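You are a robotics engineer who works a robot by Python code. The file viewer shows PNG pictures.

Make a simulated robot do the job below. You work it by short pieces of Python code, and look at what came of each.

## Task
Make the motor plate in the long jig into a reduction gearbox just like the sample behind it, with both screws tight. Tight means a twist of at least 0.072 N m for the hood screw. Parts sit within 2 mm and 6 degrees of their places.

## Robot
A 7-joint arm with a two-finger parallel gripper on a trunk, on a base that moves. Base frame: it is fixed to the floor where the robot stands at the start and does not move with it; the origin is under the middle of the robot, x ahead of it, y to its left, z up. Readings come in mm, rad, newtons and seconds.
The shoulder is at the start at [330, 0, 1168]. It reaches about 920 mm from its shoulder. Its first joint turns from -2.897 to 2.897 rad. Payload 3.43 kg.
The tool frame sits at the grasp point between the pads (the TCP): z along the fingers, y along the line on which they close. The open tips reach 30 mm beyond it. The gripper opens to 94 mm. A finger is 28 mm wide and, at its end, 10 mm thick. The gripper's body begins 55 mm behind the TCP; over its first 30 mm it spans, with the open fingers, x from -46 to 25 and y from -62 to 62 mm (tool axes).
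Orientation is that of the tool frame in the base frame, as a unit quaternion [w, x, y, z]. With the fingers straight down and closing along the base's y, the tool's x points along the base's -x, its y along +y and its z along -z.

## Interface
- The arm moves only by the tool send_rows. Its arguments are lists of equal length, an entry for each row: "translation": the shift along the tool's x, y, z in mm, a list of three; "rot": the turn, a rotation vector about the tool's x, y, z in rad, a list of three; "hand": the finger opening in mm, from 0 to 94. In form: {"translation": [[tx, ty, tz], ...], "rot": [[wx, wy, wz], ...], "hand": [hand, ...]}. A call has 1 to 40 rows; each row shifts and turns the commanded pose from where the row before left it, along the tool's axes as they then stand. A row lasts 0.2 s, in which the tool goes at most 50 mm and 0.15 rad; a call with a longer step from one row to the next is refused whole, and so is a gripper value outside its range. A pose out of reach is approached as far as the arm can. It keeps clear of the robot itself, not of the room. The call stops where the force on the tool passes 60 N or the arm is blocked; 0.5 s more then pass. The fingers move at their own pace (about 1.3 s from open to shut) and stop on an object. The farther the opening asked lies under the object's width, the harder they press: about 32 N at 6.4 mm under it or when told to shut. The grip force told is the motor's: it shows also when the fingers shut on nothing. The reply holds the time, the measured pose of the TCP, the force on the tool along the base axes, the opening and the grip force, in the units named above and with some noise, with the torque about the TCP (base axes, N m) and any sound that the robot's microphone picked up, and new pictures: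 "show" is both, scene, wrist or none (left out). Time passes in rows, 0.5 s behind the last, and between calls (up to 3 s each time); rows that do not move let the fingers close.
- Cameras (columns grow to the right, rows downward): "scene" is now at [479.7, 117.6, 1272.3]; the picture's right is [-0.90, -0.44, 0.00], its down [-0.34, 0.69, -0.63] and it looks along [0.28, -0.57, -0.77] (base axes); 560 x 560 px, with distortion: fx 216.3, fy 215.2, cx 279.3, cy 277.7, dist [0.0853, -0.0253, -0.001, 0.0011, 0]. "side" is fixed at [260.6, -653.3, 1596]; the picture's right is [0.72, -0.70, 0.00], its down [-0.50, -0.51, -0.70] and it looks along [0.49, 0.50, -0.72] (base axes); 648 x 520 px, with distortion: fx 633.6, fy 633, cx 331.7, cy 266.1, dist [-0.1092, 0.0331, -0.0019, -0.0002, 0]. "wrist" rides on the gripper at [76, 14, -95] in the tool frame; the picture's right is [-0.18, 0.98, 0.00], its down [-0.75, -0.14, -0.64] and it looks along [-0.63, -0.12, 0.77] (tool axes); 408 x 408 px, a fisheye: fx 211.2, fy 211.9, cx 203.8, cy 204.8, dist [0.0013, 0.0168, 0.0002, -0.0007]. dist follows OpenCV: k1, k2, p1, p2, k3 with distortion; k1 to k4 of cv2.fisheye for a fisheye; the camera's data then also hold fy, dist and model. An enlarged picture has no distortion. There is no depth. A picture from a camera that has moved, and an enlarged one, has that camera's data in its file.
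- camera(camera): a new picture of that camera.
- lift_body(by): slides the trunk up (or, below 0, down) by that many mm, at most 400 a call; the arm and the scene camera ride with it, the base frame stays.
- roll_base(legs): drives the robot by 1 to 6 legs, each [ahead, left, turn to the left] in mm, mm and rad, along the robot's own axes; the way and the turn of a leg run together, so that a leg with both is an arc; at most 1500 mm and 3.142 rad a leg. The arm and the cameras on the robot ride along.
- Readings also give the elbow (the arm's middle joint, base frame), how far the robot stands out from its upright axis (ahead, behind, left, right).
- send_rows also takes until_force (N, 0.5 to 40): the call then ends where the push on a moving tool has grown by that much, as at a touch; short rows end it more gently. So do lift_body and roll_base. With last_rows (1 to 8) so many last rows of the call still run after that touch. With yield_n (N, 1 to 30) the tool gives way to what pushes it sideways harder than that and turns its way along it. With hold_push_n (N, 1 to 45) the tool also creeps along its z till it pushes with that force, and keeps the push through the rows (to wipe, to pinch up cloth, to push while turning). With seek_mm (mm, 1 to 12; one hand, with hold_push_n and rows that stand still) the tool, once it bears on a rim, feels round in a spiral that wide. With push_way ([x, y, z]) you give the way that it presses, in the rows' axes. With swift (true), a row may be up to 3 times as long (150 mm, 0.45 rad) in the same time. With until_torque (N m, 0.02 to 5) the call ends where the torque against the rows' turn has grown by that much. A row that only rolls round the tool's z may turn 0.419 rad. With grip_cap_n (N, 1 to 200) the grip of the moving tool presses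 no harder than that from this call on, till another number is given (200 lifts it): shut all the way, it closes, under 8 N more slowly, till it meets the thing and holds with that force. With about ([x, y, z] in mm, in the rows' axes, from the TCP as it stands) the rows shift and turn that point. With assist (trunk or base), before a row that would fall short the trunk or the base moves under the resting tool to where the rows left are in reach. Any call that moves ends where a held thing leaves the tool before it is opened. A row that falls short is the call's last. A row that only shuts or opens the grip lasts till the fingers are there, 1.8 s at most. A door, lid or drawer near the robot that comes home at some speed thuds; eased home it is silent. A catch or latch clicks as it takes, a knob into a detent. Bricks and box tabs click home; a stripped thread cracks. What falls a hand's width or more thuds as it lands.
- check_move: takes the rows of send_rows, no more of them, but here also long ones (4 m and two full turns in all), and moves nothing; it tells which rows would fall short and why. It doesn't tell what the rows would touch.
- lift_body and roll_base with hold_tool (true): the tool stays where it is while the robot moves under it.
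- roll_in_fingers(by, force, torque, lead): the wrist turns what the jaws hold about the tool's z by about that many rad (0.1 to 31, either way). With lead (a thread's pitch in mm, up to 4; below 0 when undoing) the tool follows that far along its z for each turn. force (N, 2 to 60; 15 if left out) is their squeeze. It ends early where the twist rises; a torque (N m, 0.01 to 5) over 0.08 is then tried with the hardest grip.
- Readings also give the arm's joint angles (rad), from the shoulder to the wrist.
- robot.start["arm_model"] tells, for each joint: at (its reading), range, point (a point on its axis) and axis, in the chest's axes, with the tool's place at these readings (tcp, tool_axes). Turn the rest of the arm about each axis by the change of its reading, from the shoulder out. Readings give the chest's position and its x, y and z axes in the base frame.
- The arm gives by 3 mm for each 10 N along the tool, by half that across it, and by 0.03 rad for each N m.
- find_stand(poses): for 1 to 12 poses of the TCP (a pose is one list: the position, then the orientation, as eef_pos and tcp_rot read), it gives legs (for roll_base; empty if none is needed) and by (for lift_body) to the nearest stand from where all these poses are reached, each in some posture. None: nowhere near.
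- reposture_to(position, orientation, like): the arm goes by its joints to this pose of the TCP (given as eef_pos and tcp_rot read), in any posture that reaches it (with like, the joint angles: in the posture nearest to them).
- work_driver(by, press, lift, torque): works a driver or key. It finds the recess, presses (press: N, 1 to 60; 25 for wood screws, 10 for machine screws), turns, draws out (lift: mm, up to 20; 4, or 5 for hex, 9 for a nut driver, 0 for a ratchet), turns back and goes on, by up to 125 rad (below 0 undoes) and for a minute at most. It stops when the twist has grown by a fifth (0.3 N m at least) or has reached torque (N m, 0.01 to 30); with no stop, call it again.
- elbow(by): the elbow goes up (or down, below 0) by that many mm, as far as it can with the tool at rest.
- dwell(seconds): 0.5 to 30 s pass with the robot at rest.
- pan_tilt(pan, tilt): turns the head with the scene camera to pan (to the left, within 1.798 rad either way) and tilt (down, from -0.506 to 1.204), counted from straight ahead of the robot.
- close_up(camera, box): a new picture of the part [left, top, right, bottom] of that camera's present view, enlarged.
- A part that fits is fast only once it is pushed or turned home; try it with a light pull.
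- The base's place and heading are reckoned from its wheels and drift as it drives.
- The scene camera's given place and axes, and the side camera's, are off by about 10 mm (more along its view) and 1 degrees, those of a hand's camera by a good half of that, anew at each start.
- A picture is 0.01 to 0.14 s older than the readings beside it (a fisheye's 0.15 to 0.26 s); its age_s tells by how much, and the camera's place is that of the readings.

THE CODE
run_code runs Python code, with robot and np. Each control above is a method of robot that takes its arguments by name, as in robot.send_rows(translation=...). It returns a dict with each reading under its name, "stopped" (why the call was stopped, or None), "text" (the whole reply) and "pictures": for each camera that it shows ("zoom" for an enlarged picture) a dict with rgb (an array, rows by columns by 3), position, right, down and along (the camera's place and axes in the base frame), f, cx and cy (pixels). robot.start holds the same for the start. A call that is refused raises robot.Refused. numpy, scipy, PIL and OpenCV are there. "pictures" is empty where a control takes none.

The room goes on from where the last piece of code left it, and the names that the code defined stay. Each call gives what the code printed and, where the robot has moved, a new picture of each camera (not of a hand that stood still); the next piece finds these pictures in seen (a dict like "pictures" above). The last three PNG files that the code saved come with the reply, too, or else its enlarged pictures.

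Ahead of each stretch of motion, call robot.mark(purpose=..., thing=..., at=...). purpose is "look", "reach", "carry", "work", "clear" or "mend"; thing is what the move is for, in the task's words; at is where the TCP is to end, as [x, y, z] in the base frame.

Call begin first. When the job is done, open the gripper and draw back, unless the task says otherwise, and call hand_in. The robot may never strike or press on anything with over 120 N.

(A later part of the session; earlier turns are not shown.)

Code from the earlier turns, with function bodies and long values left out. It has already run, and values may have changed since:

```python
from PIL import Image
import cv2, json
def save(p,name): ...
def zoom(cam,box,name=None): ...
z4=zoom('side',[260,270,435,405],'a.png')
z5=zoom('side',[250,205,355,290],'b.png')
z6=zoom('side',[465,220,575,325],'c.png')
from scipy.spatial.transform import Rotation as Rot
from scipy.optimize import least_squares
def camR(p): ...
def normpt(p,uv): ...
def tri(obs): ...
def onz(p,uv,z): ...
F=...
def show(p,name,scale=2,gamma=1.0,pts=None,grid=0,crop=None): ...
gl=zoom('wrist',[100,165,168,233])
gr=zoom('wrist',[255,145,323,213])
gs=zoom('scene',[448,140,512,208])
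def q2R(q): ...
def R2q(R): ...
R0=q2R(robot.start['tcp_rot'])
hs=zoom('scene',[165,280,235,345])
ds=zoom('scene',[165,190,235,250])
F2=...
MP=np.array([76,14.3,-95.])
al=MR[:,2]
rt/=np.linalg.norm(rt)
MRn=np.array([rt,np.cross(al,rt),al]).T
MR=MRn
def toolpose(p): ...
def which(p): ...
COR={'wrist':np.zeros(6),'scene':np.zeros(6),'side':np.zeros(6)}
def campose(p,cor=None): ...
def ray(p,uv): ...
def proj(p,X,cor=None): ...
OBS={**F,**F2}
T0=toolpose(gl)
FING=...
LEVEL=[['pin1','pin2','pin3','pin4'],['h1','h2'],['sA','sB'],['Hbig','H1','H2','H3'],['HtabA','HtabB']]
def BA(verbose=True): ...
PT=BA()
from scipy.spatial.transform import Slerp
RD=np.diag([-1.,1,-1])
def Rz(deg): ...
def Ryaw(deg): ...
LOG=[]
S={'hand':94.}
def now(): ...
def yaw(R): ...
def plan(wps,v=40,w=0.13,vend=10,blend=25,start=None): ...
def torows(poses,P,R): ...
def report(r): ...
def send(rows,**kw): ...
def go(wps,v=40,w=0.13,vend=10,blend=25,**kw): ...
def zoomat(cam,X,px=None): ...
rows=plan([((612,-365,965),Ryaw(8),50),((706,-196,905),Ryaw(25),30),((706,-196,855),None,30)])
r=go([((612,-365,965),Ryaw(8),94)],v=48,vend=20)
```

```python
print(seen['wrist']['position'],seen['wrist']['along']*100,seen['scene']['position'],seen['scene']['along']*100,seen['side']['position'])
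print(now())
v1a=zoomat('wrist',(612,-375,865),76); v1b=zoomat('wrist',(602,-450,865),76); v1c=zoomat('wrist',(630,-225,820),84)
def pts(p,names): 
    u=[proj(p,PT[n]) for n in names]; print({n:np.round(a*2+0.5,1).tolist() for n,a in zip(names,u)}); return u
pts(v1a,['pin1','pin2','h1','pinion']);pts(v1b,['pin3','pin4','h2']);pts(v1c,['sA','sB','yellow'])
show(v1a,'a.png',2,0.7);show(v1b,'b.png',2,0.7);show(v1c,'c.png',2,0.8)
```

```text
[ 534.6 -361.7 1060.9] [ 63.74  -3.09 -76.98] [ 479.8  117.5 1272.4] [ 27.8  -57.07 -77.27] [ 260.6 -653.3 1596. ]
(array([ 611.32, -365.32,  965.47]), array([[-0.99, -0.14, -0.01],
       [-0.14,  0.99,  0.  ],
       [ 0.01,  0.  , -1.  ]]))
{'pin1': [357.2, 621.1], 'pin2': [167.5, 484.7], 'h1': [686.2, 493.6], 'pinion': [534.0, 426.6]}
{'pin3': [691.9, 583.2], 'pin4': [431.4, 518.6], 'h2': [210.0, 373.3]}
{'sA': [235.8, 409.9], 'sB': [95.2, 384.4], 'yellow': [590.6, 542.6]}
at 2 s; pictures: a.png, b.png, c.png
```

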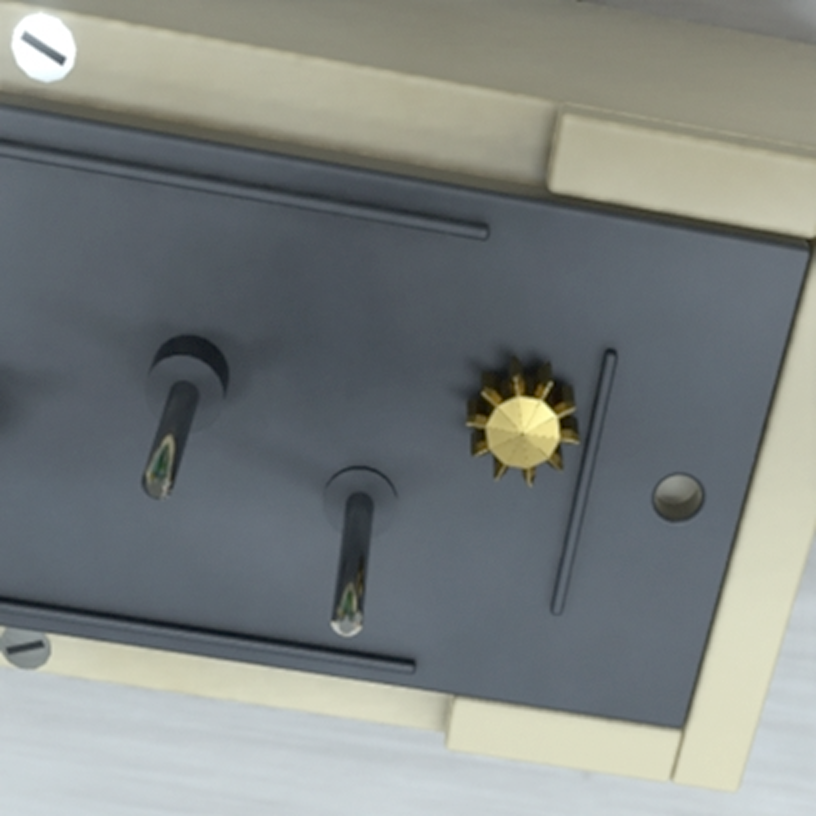

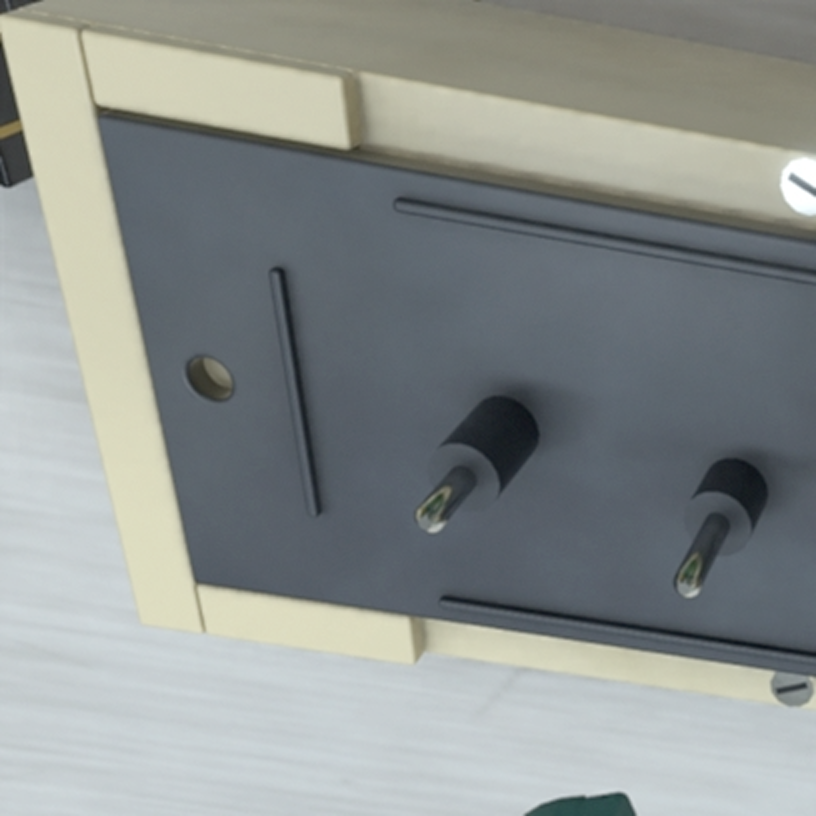

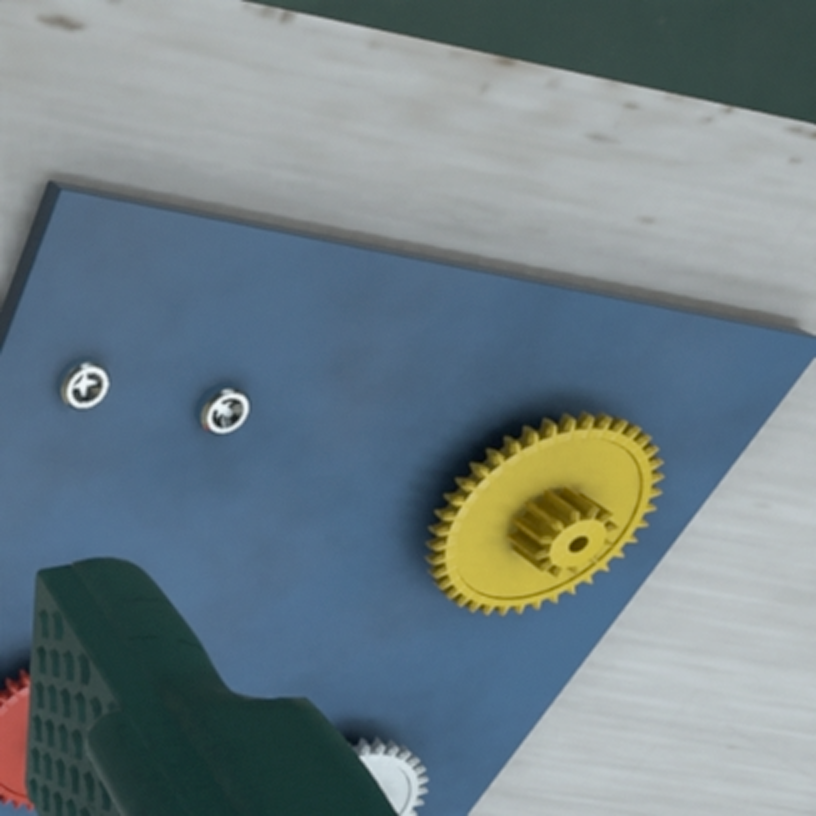

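```python
def add(p,d,scale=2,s=1):
    for n,uv in d.items(): OBS.setdefault(n,[]).append((p,((uv[0]+0.5)/scale-0.5,(uv[1]+0.5)/scale-0.5),s))
add(v1a,{'pin1':(347,621),'pin2':(157,484),'h1':(678,496),'pinion':(522,433)})
add(v1b,{'pin3':(689,583),'pin4':(431,517),'h2':(210,378)})
add(v1c,{'sA':(228,412),'sB':(87,386),'yellow':(578,543)})
v1d=zoomat('wrist',PT['green'],68); pts(v1d,['green']); show(v1d,'a.png',2,0.8)
T1=now()
def corners(T,op,w=13.4,d=1.0): return np.array([T[0]+T[1]@[sx*w,sy*(op/2+d),30] for sx in(1,-1) for sy in (-1,1)])
v1e=zoomat('scene',T1[0]-[0,0,25],60); u=proj(v1e,corners(T1,94)); print(u*1.5); show(v1e,'b.png',1.5,0.6,pts=u)
v1f=zoomat('side',T1[0]-[0,0,25],110); u=proj(v1f,corners(T1,94)); print(u*1.5); show(v1f,'c.png',1.5,0.6,pts=u)
```

```text
{'green': [388.7, 398.3]}
[[536.79 318.23]
 [437.2  613.1 ]
 [401.65 295.04]
 [288.54 584.57]]
[[714.68 657.04]
 [163.55 299.09]
 [822.79 527.4 ]
 [276.1  182.56]]
at 2 s; pictures: a.png, b.png, c.png
```

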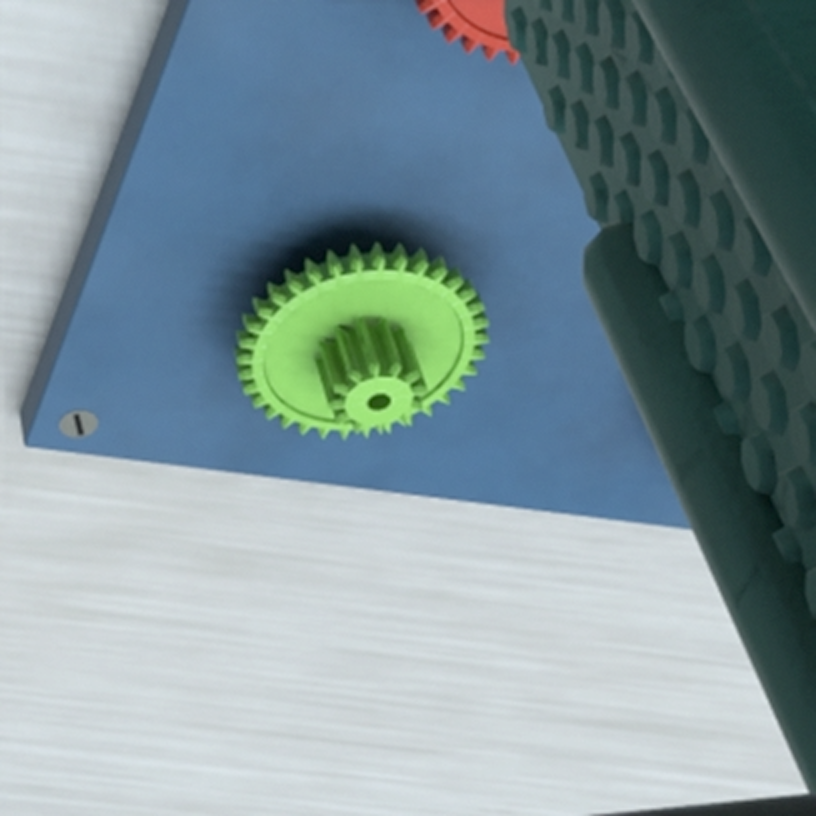

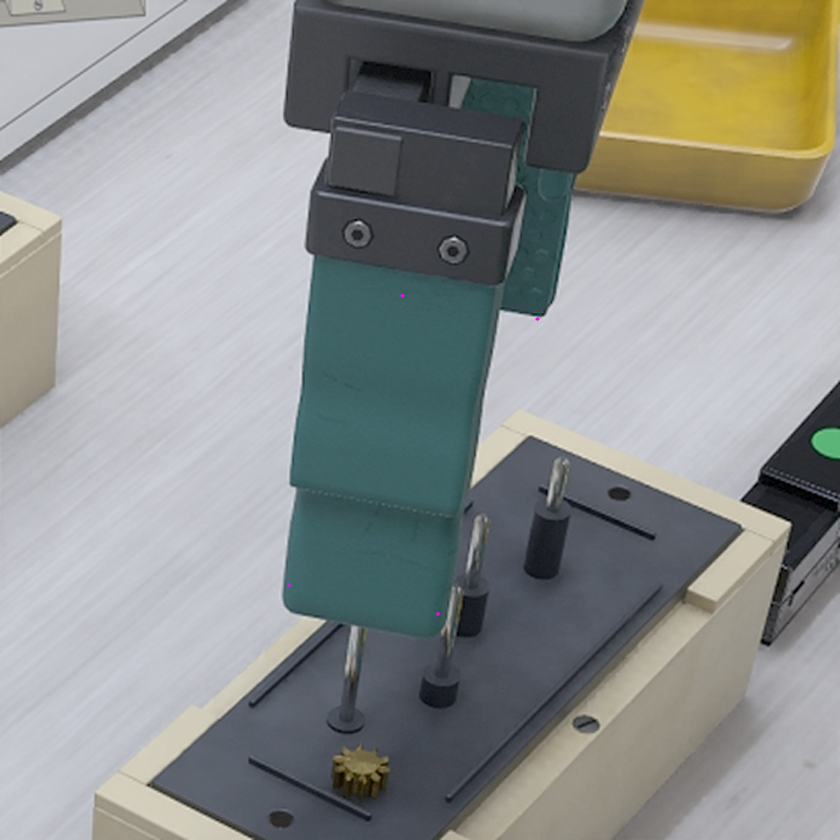

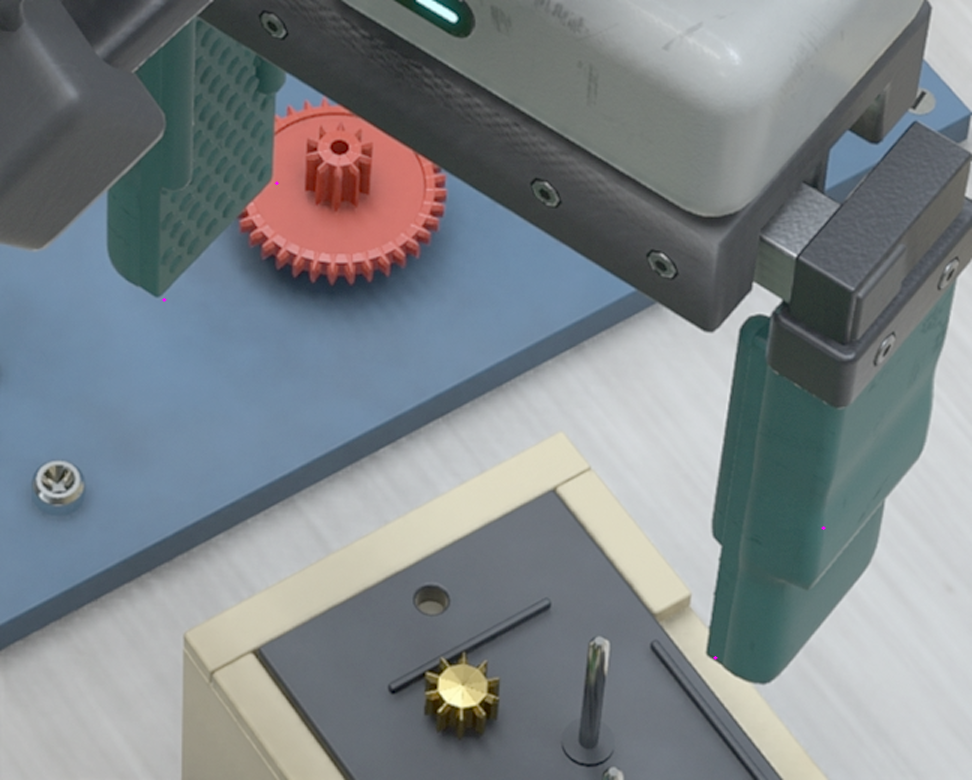

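```python
add(v1d,{'green':(379,401)})
def addf(p,uv,sx,sy,op,T,scale): FING.append((p,((uv[0]+0.5)/scale-0.5,(uv[1]+0.5)/scale-0.5),sx,sy,op,T))
addf(v1e,(547,317),1,-1,94,T1,1.5); addf(v1f,(159,297),1,1,94,T1,1.5); addf(v1f,(272,180),-1,1,94,T1,1.5); addf(v1f,(708,655),1,-1,94,T1,1.5)
PT=BA()
```

```text
pin1 [ 623.01 -381.94  880.08] [('si', [0.1, 0.2]), ('sc', [0.5, -0.2]), ('wr', [0.1, 0.2]), ('wr', [0.1, 0.1])]
pin2 [ 608.29 -398.38  880.11] [('si', [-0.1, 0.4]), ('sc', [0.2, -0.1]), ('wr', [-0.2, -0.1]), ('wr', [0.2, 0.2])]
pin3 [ 610.94 -423.2   880.13] [('si', [-0.1, 0.3]), ('sc', [-0.1, 0.5]), ('wr', [0.0, 0.0]), ('wr', [-0.0, 0.2])]
pin4 [ 602.18 -449.98  880.11] [('si', [-0.2, 0.1]), ('sc', [0.1, 0.3]), ('wr', [0.1, -0.3]), ('wr', [-0.1, 0.3])]
h1 [ 624.23 -347.88  851.62] [('si', [0.1, -0.2]), ('sc', [0.3, 0.1]), ('wr', [0.1, 0.2]), ('wr', [-0.0, 0.0])]
h2 [ 594.77 -484.64  851.65] [('si', [0.2, -0.2]), ('sc', [-0.0, 0.4]), ('wr', [-0.3, -0.2]), ('wr', [0.0, -0.1])]
pinion [ 614.15 -364.3   856.84] [('si', [0.5, 0.0]), ('sc', [0.0, -0.1]), ('wr', [-0.1, 0.2]), ('wr', [0.2, -0.2])]
white [ 708.18 -196.55  830.47] [('si', [0.1, -0.1]), ('sc', [0.1, 0.1])]
green [ 757.63 -280.51  830.48] [('si', [-0.0, -0.2]), ('sc', [-0.2, -0.3]), ('wr', [-0.3, 0.1]), ('wr', [0.0, -0.3])]
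yellow [ 642.07 -181.7   829.83] [('si', [0.2, 0.1]), ('sc', [0.1, 0.1]), ('wr', [0.1, 0.1])]
blue [ 772.5  -210.24  836.65] [('si', [0.1, -0.1]), ('sc', [0.1, 0.1])]
red [ 687.8  -265.75  830.82] [('si', [0.0, 0.0]), ('sc', [-0.1, -0.1]), ('wr', [0.1, -0.2])]
sA [ 621.13 -244.89  811.98] [('si', [0.1, -0.0]), ('sc', [0.0, 0.2]), ('wr', [-0.1, -0.0])]
sB [ 615.2  -272.26  811.96] [('si', [0.0, -0.1]), ('sc', [0.2, -0.1]), ('wr', [0.1, 0.0])]
Hbig [739.23 -37.62 827.82] [('si', [-0.3, 0.1]), ('sc', [-0.2, -0.3])]
H3 [766.47 -45.67 827.84] [('si', [0.0, 0.0]), ('sc', [-0.0, 0.0])]
H2 [791.21 -42.04 827.84] [('si', [-0.1, 0.1]), ('sc', [-0.1, -0.1])]
H1 [808.18 -56.25 827.85] [('si', [0.1, -0.0]), ('sc', [0.1, 0.2])]
HtabB [704.83 -31.52 802.17] [('si', [-0.1, 0.2]), ('sc', [-0.2, -0.1])]
HtabA [842.45 -56.57 802.17] [('si', [0.1, -0.2]), ('sc', [0.1, 0.1])]
Hc1 [716.82  -5.83 826.83] [('si', [-0.0, 0.0]), ('sc', [-0.0, -0.0])]
Hc2 [707.38 -60.26 827.26] [('si', [0.1, -0.1]), ('sc', [0.1, 0.1])]
Hc3 [830.63 -82.72 827.5 ] [('si', [0.1, -0.1]), ('sc', [0.1, 0.1])]
Hc4 [840.13 -27.7  827.9 ] [('si', [0.1, -0.2]), ('sc', [0.1, 0.1])]
Hb2 [706.97 -59.8  800.24] [('si', [-0.1, 0.1]), ('sc', [-0.1, -0.1])]
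dtip [ 964.57 -440.7   806.29] [('si', [-0.0, 0.0]), ('sc', [-0.1, -0.0])]
dneck [ 999.18 -346.98  814.44] [('si', [-0.1, 0.3]), ('sc', [-0.3, -0.3])]
dhole [1035.22 -264.33  832.07] [('si', [0.0, -0.0]), ('sc', [0.0, 0.0])]
fing wrist 1 -1 94 [-0.06 -0.19]
fing wrist -1 -1 94 [-0.05  0.11]
fing wrist 1 1 94 [-0.18 -0.16]
fing wrist -1 1 94 [0.05 0.  ]
fing scene -1 -1 94 [ 0.03 -0.07]
fing scene 1 -1 94 [-0.99 -0.06]
fing side 1 1 94 [ 0. -0.]
fing side -1 1 94 [-0.11 -0.03]
fing side 1 -1 94 [-0.07 -0.19]
{'wrist': array([-2.67, -4.21,  0.15,  2.77, -5.72, -8.22]), 'scene': array([-5.34, -5.48,  2.65,  1.81,  7.4 ,  3.11]), 'side': array([-0.52,  0.31,  1.23, -8.45, -0.1 , -5.26])} [-0.53  0.89 -0.01] sd [0.22 0.27 0.5  0.99 1.11 1.53 1.41 1.52 0.94 2.35 2.14 0.99 1.61 1.93 1.66 2.12 1.82 1.84 0.09 0.14 0.3  0.31 0.22 0.51] cost 26.32688592620297
at 2 s; pictures: none, as the robot has not moved
```

```python
def ortho(p,c,half=25,k=16,R=None,gamma=0.8,circles=(),grid=5):
    """top view about c: picture right=+x, up=+y (or axes of R)"""
    n=int(2*half*k); g=(np.arange(n)-n/2)/k; gx,gy=np.meshgrid(g,-g)
    R=np.eye(3) if R is None else R
    X=np.array(c,float)+np.stack([gx.ravel(),gy.ravel(),0*gx.ravel()],1)@R.T
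    u=proj(p,X).astype(np.float32)
    im=cv2.remap(p['rgb'],u[:,0].reshape(n,n),u[:,1].reshape(n,n),cv2.INTER_CUBIC)
    im=np.ascontiguousarray(((im/255.)**gamma*255).astype(np.uint8))
    if grid:
        m=int(half//grid)
        for i in range(-m,m+1):
            for j in range(-m,m+1): cv2.circle(im,(int(n/2+i*grid*k),int(n/2+j*grid*k)),2 if i==j==0 else 1,(255,0,255),-1)
    for r in circles: cv2.circle(im,(n//2*16,n//2*16),int(r*k*16),(255,0,0),1,cv2.LINE_AA,4)
    return im
def sv(ims,name): Image.fromarray(np.hstack(ims) if isinstance(ims,list) else ims).save(name)
GS={n:zoomat('scene',PT[n]-[0,0,6],40) for n in ['white','green','yellow','blue']}
sv(np.vstack([np.hstack([GS['white']['rgb'][100:460,100:460],GS['green']['rgb'][100:460,100:460]]),np.hstack([GS['yellow']['rgb'][100:460,100:460],GS['blue']['rgb'][100:460,100:460]])]),'a.png')
sv([ortho(GS['white'],PT['white']-[0,0,10],20,12,circles=[16]),ortho(z4,PT['white']-[0,0,10],20,12,circles=[16]),ortho(GS['white'],PT['white']-[0,0,0.5],10,24,circles=[6],gamma=1.5)],'b.png')
sv([ortho(v1d,PT['green']-[0,0,10],25,10,circles=[18]),ortho(v1c,PT['yellow']-[0,0,10],25,10,circles=[20]),ortho(GS['blue'],PT['blue']-[0,0,16],25,10,circles=[23])],'c.png')
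```

```text
at 2 s; pictures: a.png, b.png, c.png
```

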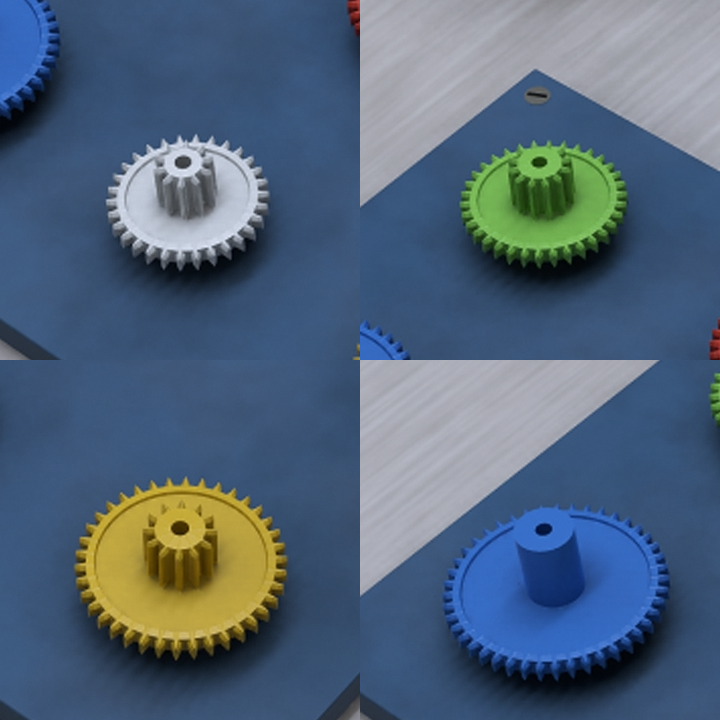

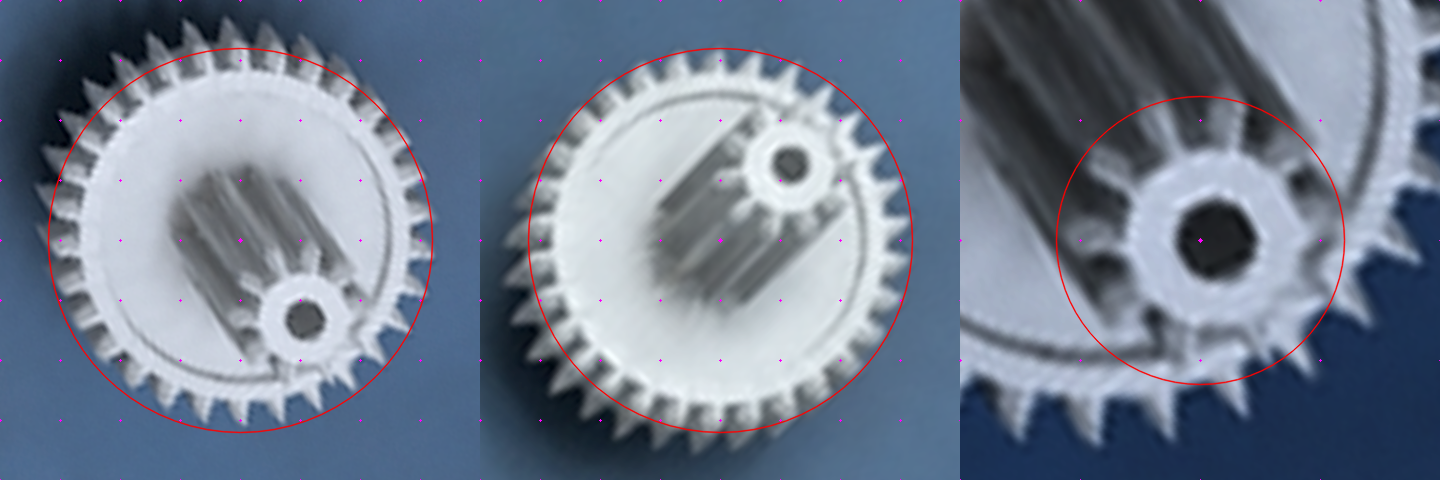

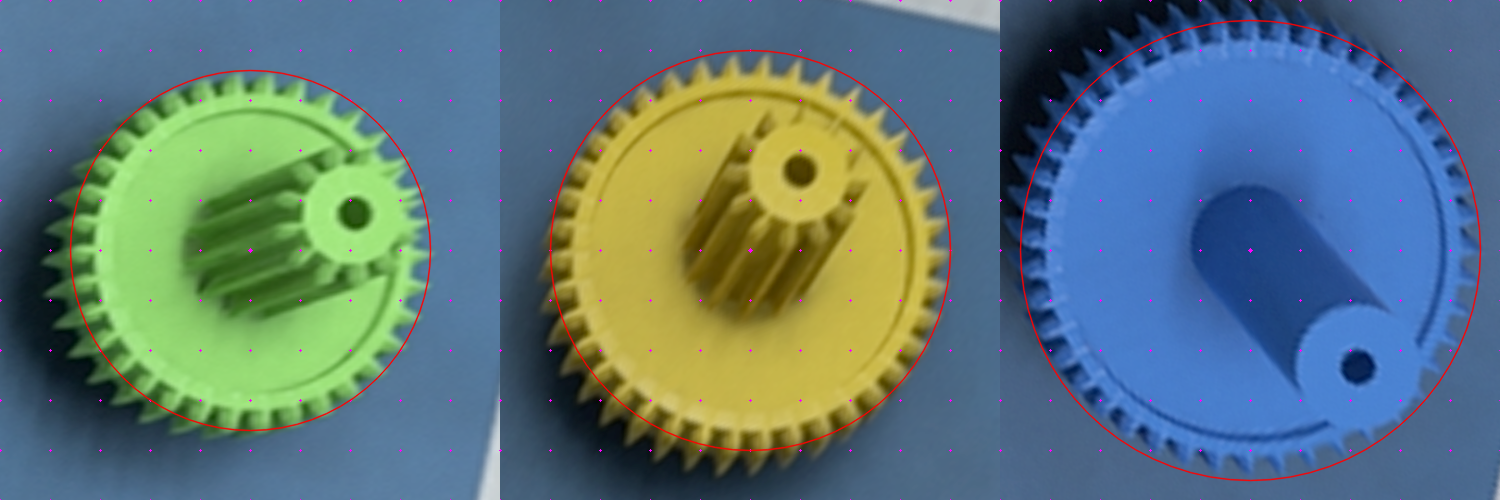

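```python
robot.mark(purpose='reach',thing='white gear',at=[708.3,-196.5,853.5])
r=go([((703,-205,915),Ryaw(34),30),((708.3,-196.5,878),Ryaw(35),30)],v=45,vend=8)
T2=now()
v2a=zoomat('wrist',PT['white']+[0,0,6],110); pts(v2a,['white']); u=proj(v2a,corners(T2,r['opening']));print(u*2+.5); show(v2a,'a.png',2,0.7,pts=u)
v2b=zoomat('wrist',(PT['green']+PT['red'])/2,150); pts(v2b,['green','red']); show(v2b,'b.png',2,0.8)
v2c=zoomat('wrist',(PT['sA']+PT['sB'])/2,68); pts(v2c,['sA','sB']); show(v2c,'c.png',2,0.8)
```

```text
t 4.7 stop: None | P [ 709.1  -197.44  877.86] eef [709.0, -196.6, 876.8] yaw 34.83 zaxis(mrad) [ 7.94 -0.07] F [-0.2, 1.1, 0.6] T [0.0, -0.01, -0.02] open 29.7 grip 0.2
    {"joints allow a turn about the tool's z of": [2.967, -3.142]}
{'white': [407.1, 408.0]}
[[211.15 411.46]
 [538.96 358.46]
 [272.6  625.95]
 [565.66 584.43]]
{'green': [475.7, 620.1], 'red': [596.3, 346.2]}
{'sA': [559.6, 445.5], 'sB': [289.5, 159.1]}
at 5 s; pictures: scene, wrist, side, a.png, b.png, c.png
```

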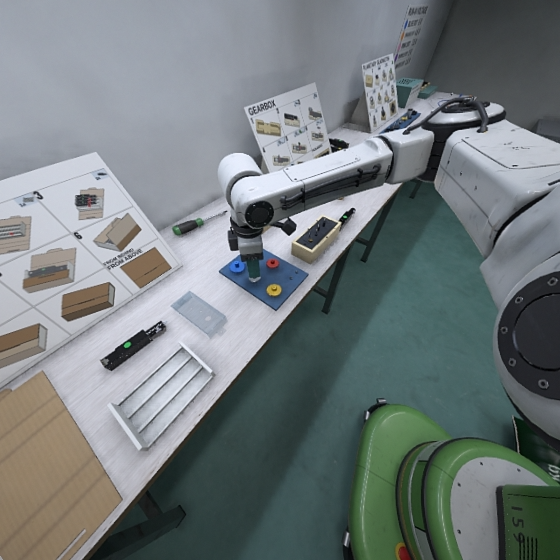

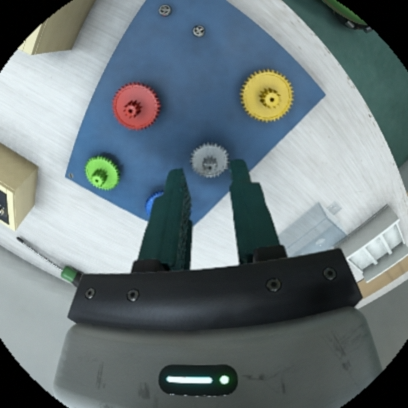

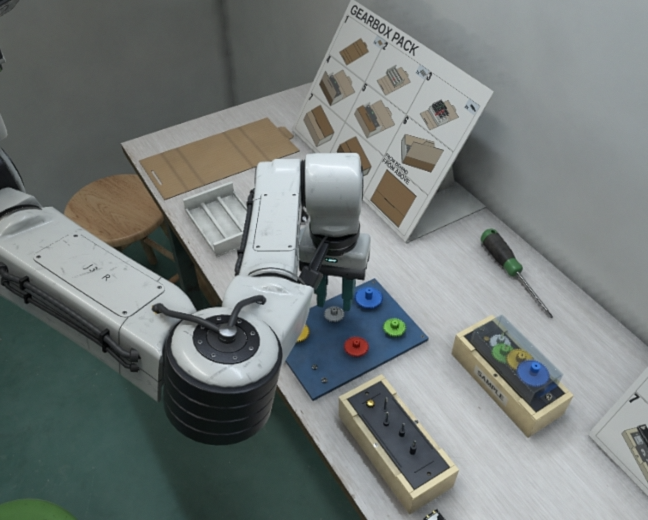

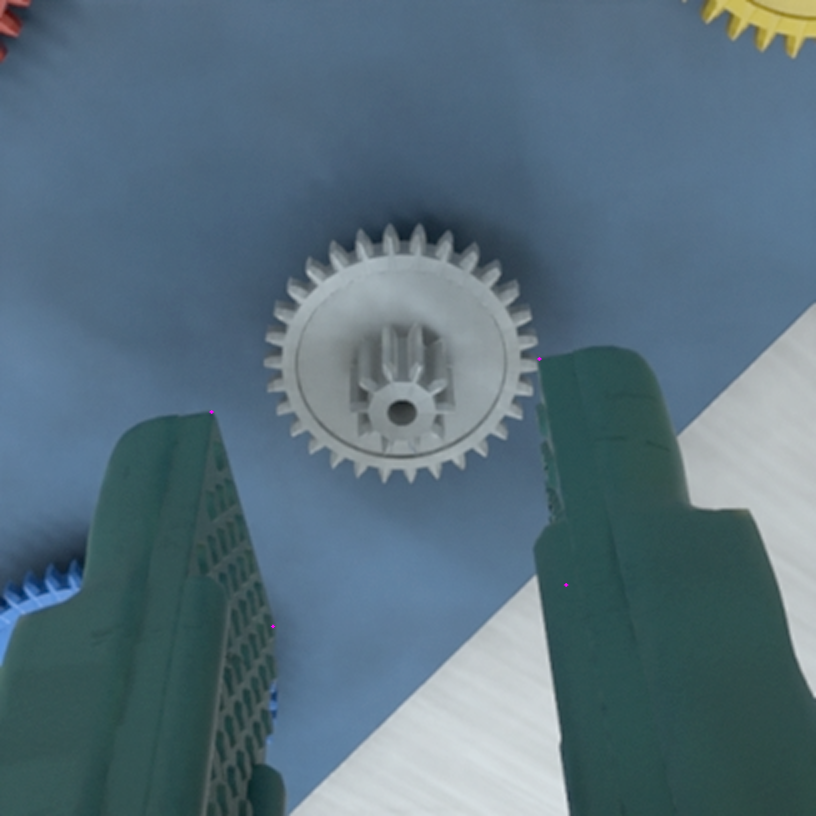

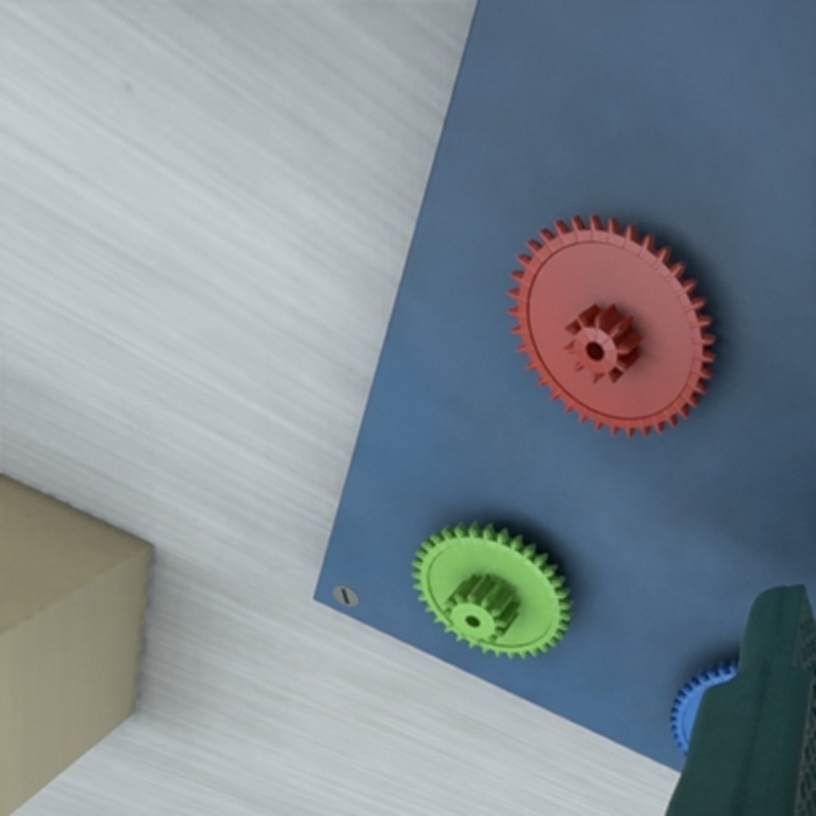

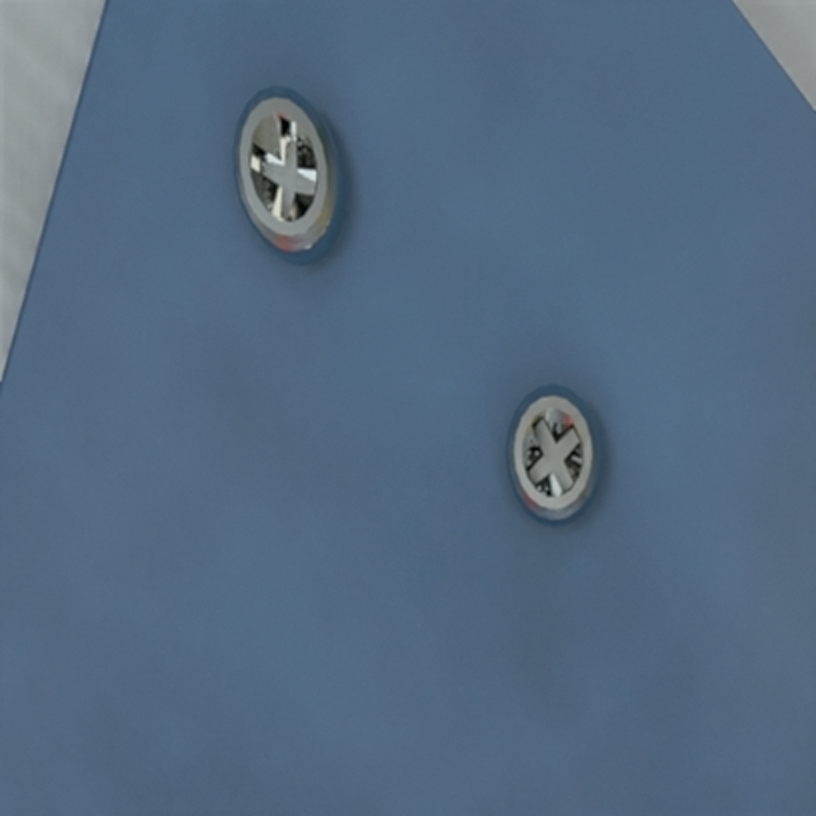

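```python
add(v2a,{'white':(402.5,412)}); add(v2b,{'green':(472.5,621),'red':(595,351)}); add(v2c,{'sA':(553,452),'sB':(284,167)})
addf(v2a,(212,413),1,-1,30,T2,2); addf(v2a,(538,359),1,1,30,T2,2); addf(v2a,(273,627),-1,-1,30,T2,2)
v2d=zoomat('wrist',PT['yellow'],68); pts(v2d,['yellow']); show(v2d,'a.png',2,0.8)
v2e=zoomat('side',T2[0]-[0,0,35],90); u=proj(v2e,corners(T2,30)); print(u*1.5+.25); show(v2e,'b.png',1.5,0.6,pts=u)
v2f=zoomat('scene',T2[0]-[0,0,35],50); u=proj(v2f,corners(T2,30)); print(u*1.5+.25,proj(v2f,PT['white'])*1.5+.25,v2f['position'],v2f['along']*100); show(v2f,'c.png',1.5,0.6,pts=u)
PT=BA()
```

```text
{'yellow': [358.7, 472.3]}
[[580.28 455.34]
 [359.8  421.67]
 [614.18 314.81]
 [397.57 282.37]]
[[505.48 322.25]
 [526.16 472.79]
 [337.91 340.94]
 [352.7  492.95]] [443.63 483.74] [ 479.9  117.6 1273. ] [ 27.8  -57.07 -77.27]
pin1 [ 623.18 -381.91  879.91] [('si', [0.1, 0.2]), ('sc', [0.6, -0.2]), ('wr', [0.3, 0.1]), ('wr', [0.1, 0.1])]
pin2 [ 608.45 -398.32  879.94] [('si', [-0.0, 0.4]), ('sc', [0.3, -0.1]), ('wr', [-0.1, -0.2]), ('wr', [0.1, 0.2])]
pin3 [ 611.07 -423.12  879.96] [('si', [-0.1, 0.3]), ('sc', [-0.0, 0.6]), ('wr', [0.2, -0.1]), ('wr', [-0.1, 0.2])]
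pin4 [ 602.28 -449.86  879.94] [('si', [-0.2, 0.1]), ('sc', [0.1, 0.4]), ('wr', [0.3, -0.3]), ('wr', [-0.2, 0.3])]
h1 [ 624.48 -347.85  851.43] [('si', [0.0, -0.1]), ('sc', [0.4, 0.1]), ('wr', [0.2, 0.1]), ('wr', [-0.0, 0.1])]
h2 [ 594.85 -484.47  851.46] [('si', [0.2, -0.3]), ('sc', [-0.1, 0.5]), ('wr', [-0.1, -0.2]), ('wr', [-0.1, -0.1])]
pinion [ 614.38 -364.27  856.66] [('si', [0.5, 0.1]), ('sc', [0.1, -0.1]), ('wr', [0.1, 0.1]), ('wr', [0.2, -0.1])]
white [ 708.97 -196.64  830.11] [('si', [0.1, -0.1]), ('sc', [0.0, 0.0]), ('wr', [0.0, -0.0])]
green [ 757.97 -280.69  830.39] [('si', [-0.1, -0.2]), ('sc', [0.0, -0.4]), ('wr', [-0.2, 0.0]), ('wr', [-0.1, -0.1]), ('wr', [0.3, 0.1])]
yellow [ 642.64 -181.6   829.54] [('si', [0.0, 0.1]), ('sc', [0.1, 0.1]), ('wr', [0.0, 0.2])]
blue [ 773.22 -210.37  836.33] [('si', [0.1, -0.1]), ('sc', [0.1, 0.1])]
red [ 688.59 -265.71  830.44] [('si', [0.1, -0.1]), ('sc', [-0.3, -0.1]), ('wr', [0.2, -0.2]), ('wr', [-0.0, -0.3])]
sA [ 621.82 -244.93  811.56] [('si', [0.2, 0.0]), ('sc', [-0.1, 0.1]), ('wr', [-0.4, 0.3]), ('wr', [0.2, -0.1])]
sB [ 615.85 -272.26  811.55] [('si', [0.1, -0.0]), ('sc', [-0.0, -0.1]), ('wr', [-0.2, 0.4]), ('wr', [0.2, -0.1])]
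Hbig [740.36 -37.61 827.29] [('si', [-0.3, 0.1]), ('sc', [-0.1, -0.3])]
H3 [767.61 -45.69 827.31] [('si', [0.0, 0.0]), ('sc', [-0.0, 0.0])]
H2 [792.38 -42.09 827.31] [('si', [-0.0, 0.1]), ('sc', [-0.1, -0.1])]
H1 [809.34 -56.33 827.32] [('si', [0.2, -0.0]), ('sc', [0.1, 0.2])]
HtabB [705.95 -31.46 801.61] [('si', [-0.2, 0.2]), ('sc', [-0.2, -0.1])]
HtabA [843.66 -56.68 801.61] [('si', [0.1, -0.1]), ('sc', [0.1, 0.1])]
Hc1 [718.03  -5.75 826.18] [('si', [-0.0, 0.0]), ('sc', [-0.0, -0.0])]
Hc2 [708.44 -60.23 826.7 ] [('si', [0.1, -0.1]), ('sc', [0.1, 0.1])]
Hc3 [831.71 -82.85 827.05] [('si', [0.1, -0.1]), ('sc', [0.1, 0.1])]
Hc4 [841.36 -27.8  827.4 ] [('si', [0.1, -0.2]), ('sc', [0.2, 0.2])]
Hb2 [708.04 -59.76 799.66] [('si', [-0.1, 0.1]), ('sc', [-0.1, -0.1])]
dtip [ 964.9  -441.08  806.13] [('si', [-0.0, 0.1]), ('sc', [-0.1, -0.1])]
dneck [ 999.73 -347.41  814.24] [('si', [-0.1, 0.3]), ('sc', [-0.3, -0.3])]
dhole [1035.96 -264.8   831.85] [('si', [-0.0, 0.0]), ('sc', [-0.0, -0.0])]
fing wrist 1 -1 94 [-0.09 -0.08]
fing wrist -1 -1 94 [-0.06  0.18]
fing wrist 1 1 94 [-0.22 -0.16]
fing wrist -1 1 94 [ 0.03 -0.04]
fing scene -1 -1 94 [ 0.02 -0.14]
fing scene 1 -1 94 [-0.82 -0.06]
fing side 1 1 94 [0.01 0.03]
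fing side -1 1 94 [-0.19  0.05]
fing side 1 -1 94 [-0.1  -0.35]
fing wrist 1 -1 30 [-0.09 -0.15]
fing wrist 1 1 30 [-0.   -0.07]
fing wrist -1 -1 30 [ 0.   -0.03]
{'wrist': array([-2.66, -4.34,  0.57,  2.39, -5.7 , -7.11]), 'scene': array([-6.57, -5.65,  2.35,  1.47,  8.57,  4.24]), 'side': array([-1.89,  1.19,  2.15, -7.53,  1.88, -4.71])} [-0.59  0.75 -0.03] sd [0.18 0.25 0.45 0.89 0.93 1.3  1.33 1.42 0.81 2.2  2.06 0.82 1.45 1.67 1.45 1.79 1.57 1.76 0.08 0.11 0.3  0.29 0.2  0.48] cost 32.341489384879196
at 5 s; pictures: a.png, b.png, c.png
```

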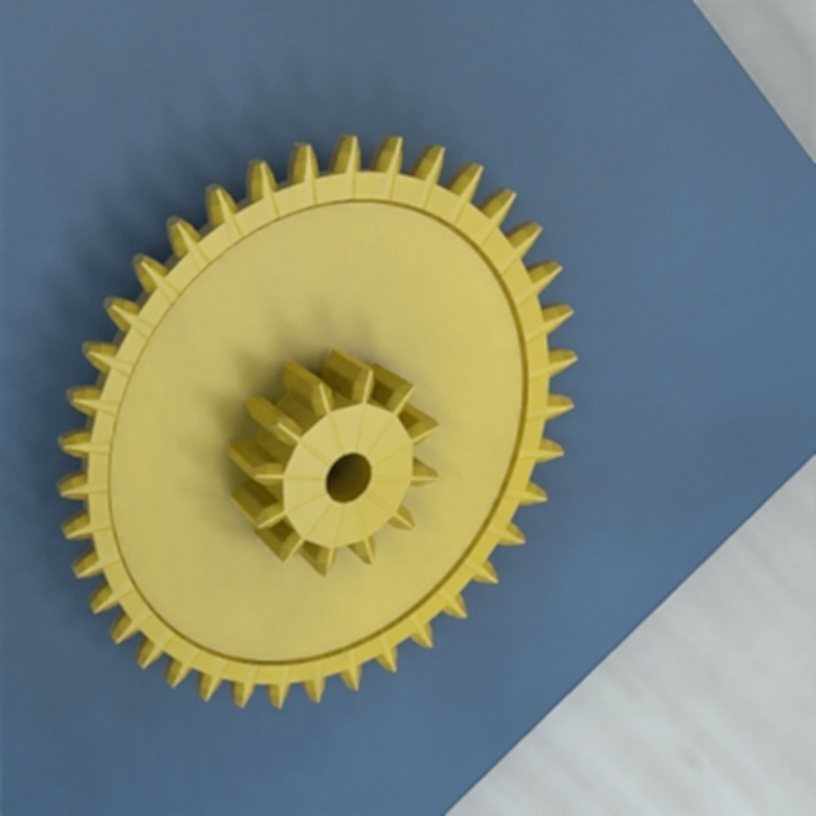

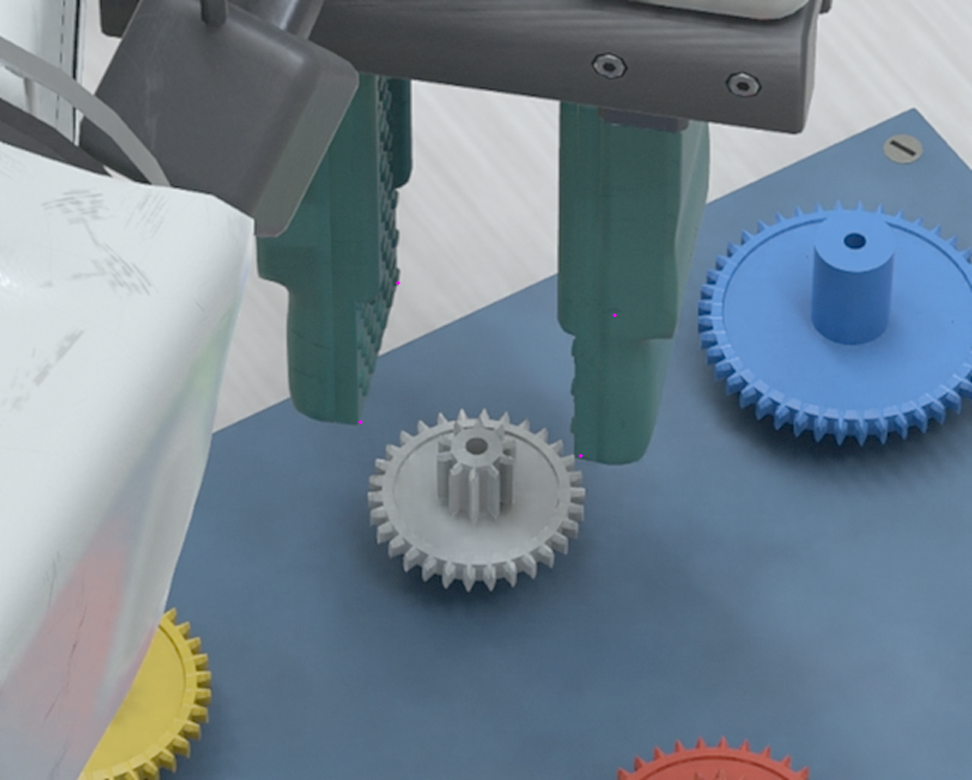

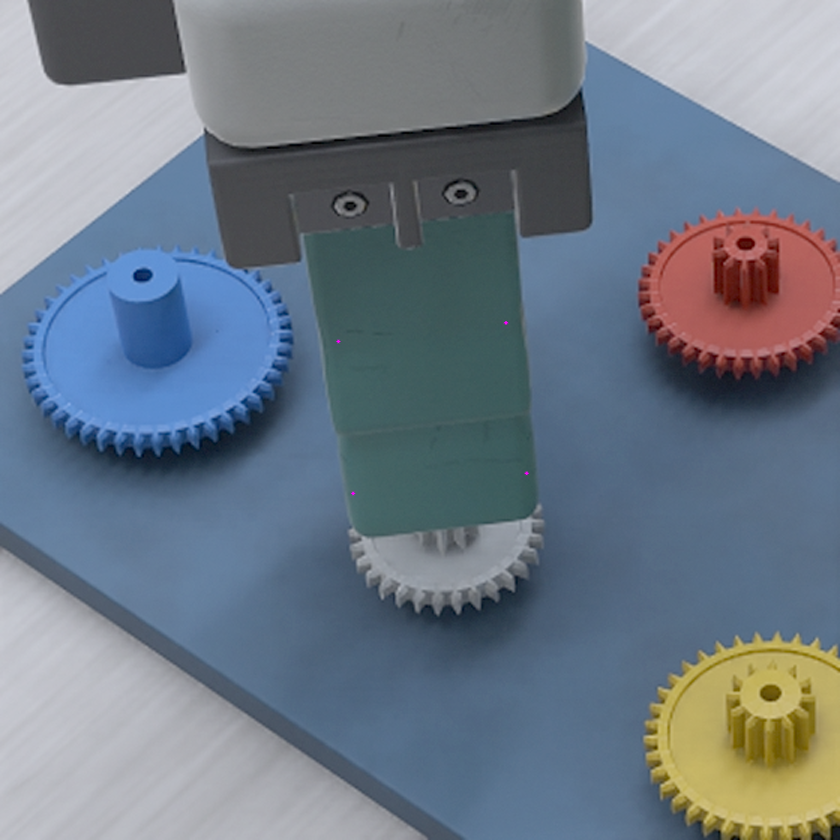

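```python
add(v2d,{'yellow':(349,477)}); add(v2e,{'white':(476.5,445),'blue':(854,240)},1.5); add(v2f,{'blue':(142,275),'red':(745,243),'yellow':(770.5,692)},1.5)
addf(v2e,(359,423),1,1,30,T2,1.5)
r=go([((709.0,-196.7,853),Ryaw(35),22)],v=12,vend=5)
def still(n,h=None): return dict(translation=[[0,0,0]]*n,rot=[[0,0,0]]*n,hand=[float(S['hand'] if h is None else h)]*n)
P,R=now(); off=R.T@(PT['white']-P); print('gear top in tool',off)
if abs(off[1])<1.0:
    r=send(still(1,0),grip_cap_n=20)
T3=now()
v3a=zoomat('wrist',PT['white'],100); pts(v3a,['white']); u=proj(v3a,corners(T3,r['opening']));print(u*2+.5); show(v3a,'a.png',2,0.7,pts=u)
```

```text
t 6.2 stop: None | P [ 708.5  -197.99  852.08] eef [709.9, -197.4, 851.3] yaw 35.32 zaxis(mrad) [-2.87 -3.81] F [-0.2, 0.0, 0.3] T [-0.01, -0.02, -0.01] open 21.5 grip 0.1
    {"joints allow a turn about the tool's z of": [2.967, -3.142]}
gear top in tool [-1.26  0.86 21.96]
t 7.5 stop: None | P [ 708.16 -196.63  852.71] eef [709.9, -197.2, 851.0] yaw 35.36 zaxis(mrad) [-6.28 -1.53] F [0.4, 0.6, 0.7] T [0.0, -0.01, -0.02] open 10.5 grip 17.7
    {'mean force': [-0.58, 0.35, 0.12], "joints allow a turn about the tool's z of": [2.967, -3.142]}
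{'white': [410.3, 420.9]}
[[313.81 243.79]
 [460.98 219.83]
 [372.56 491.73]
 [504.09 472.95]]
at 8 s; pictures: scene, wrist, side, a.png
```

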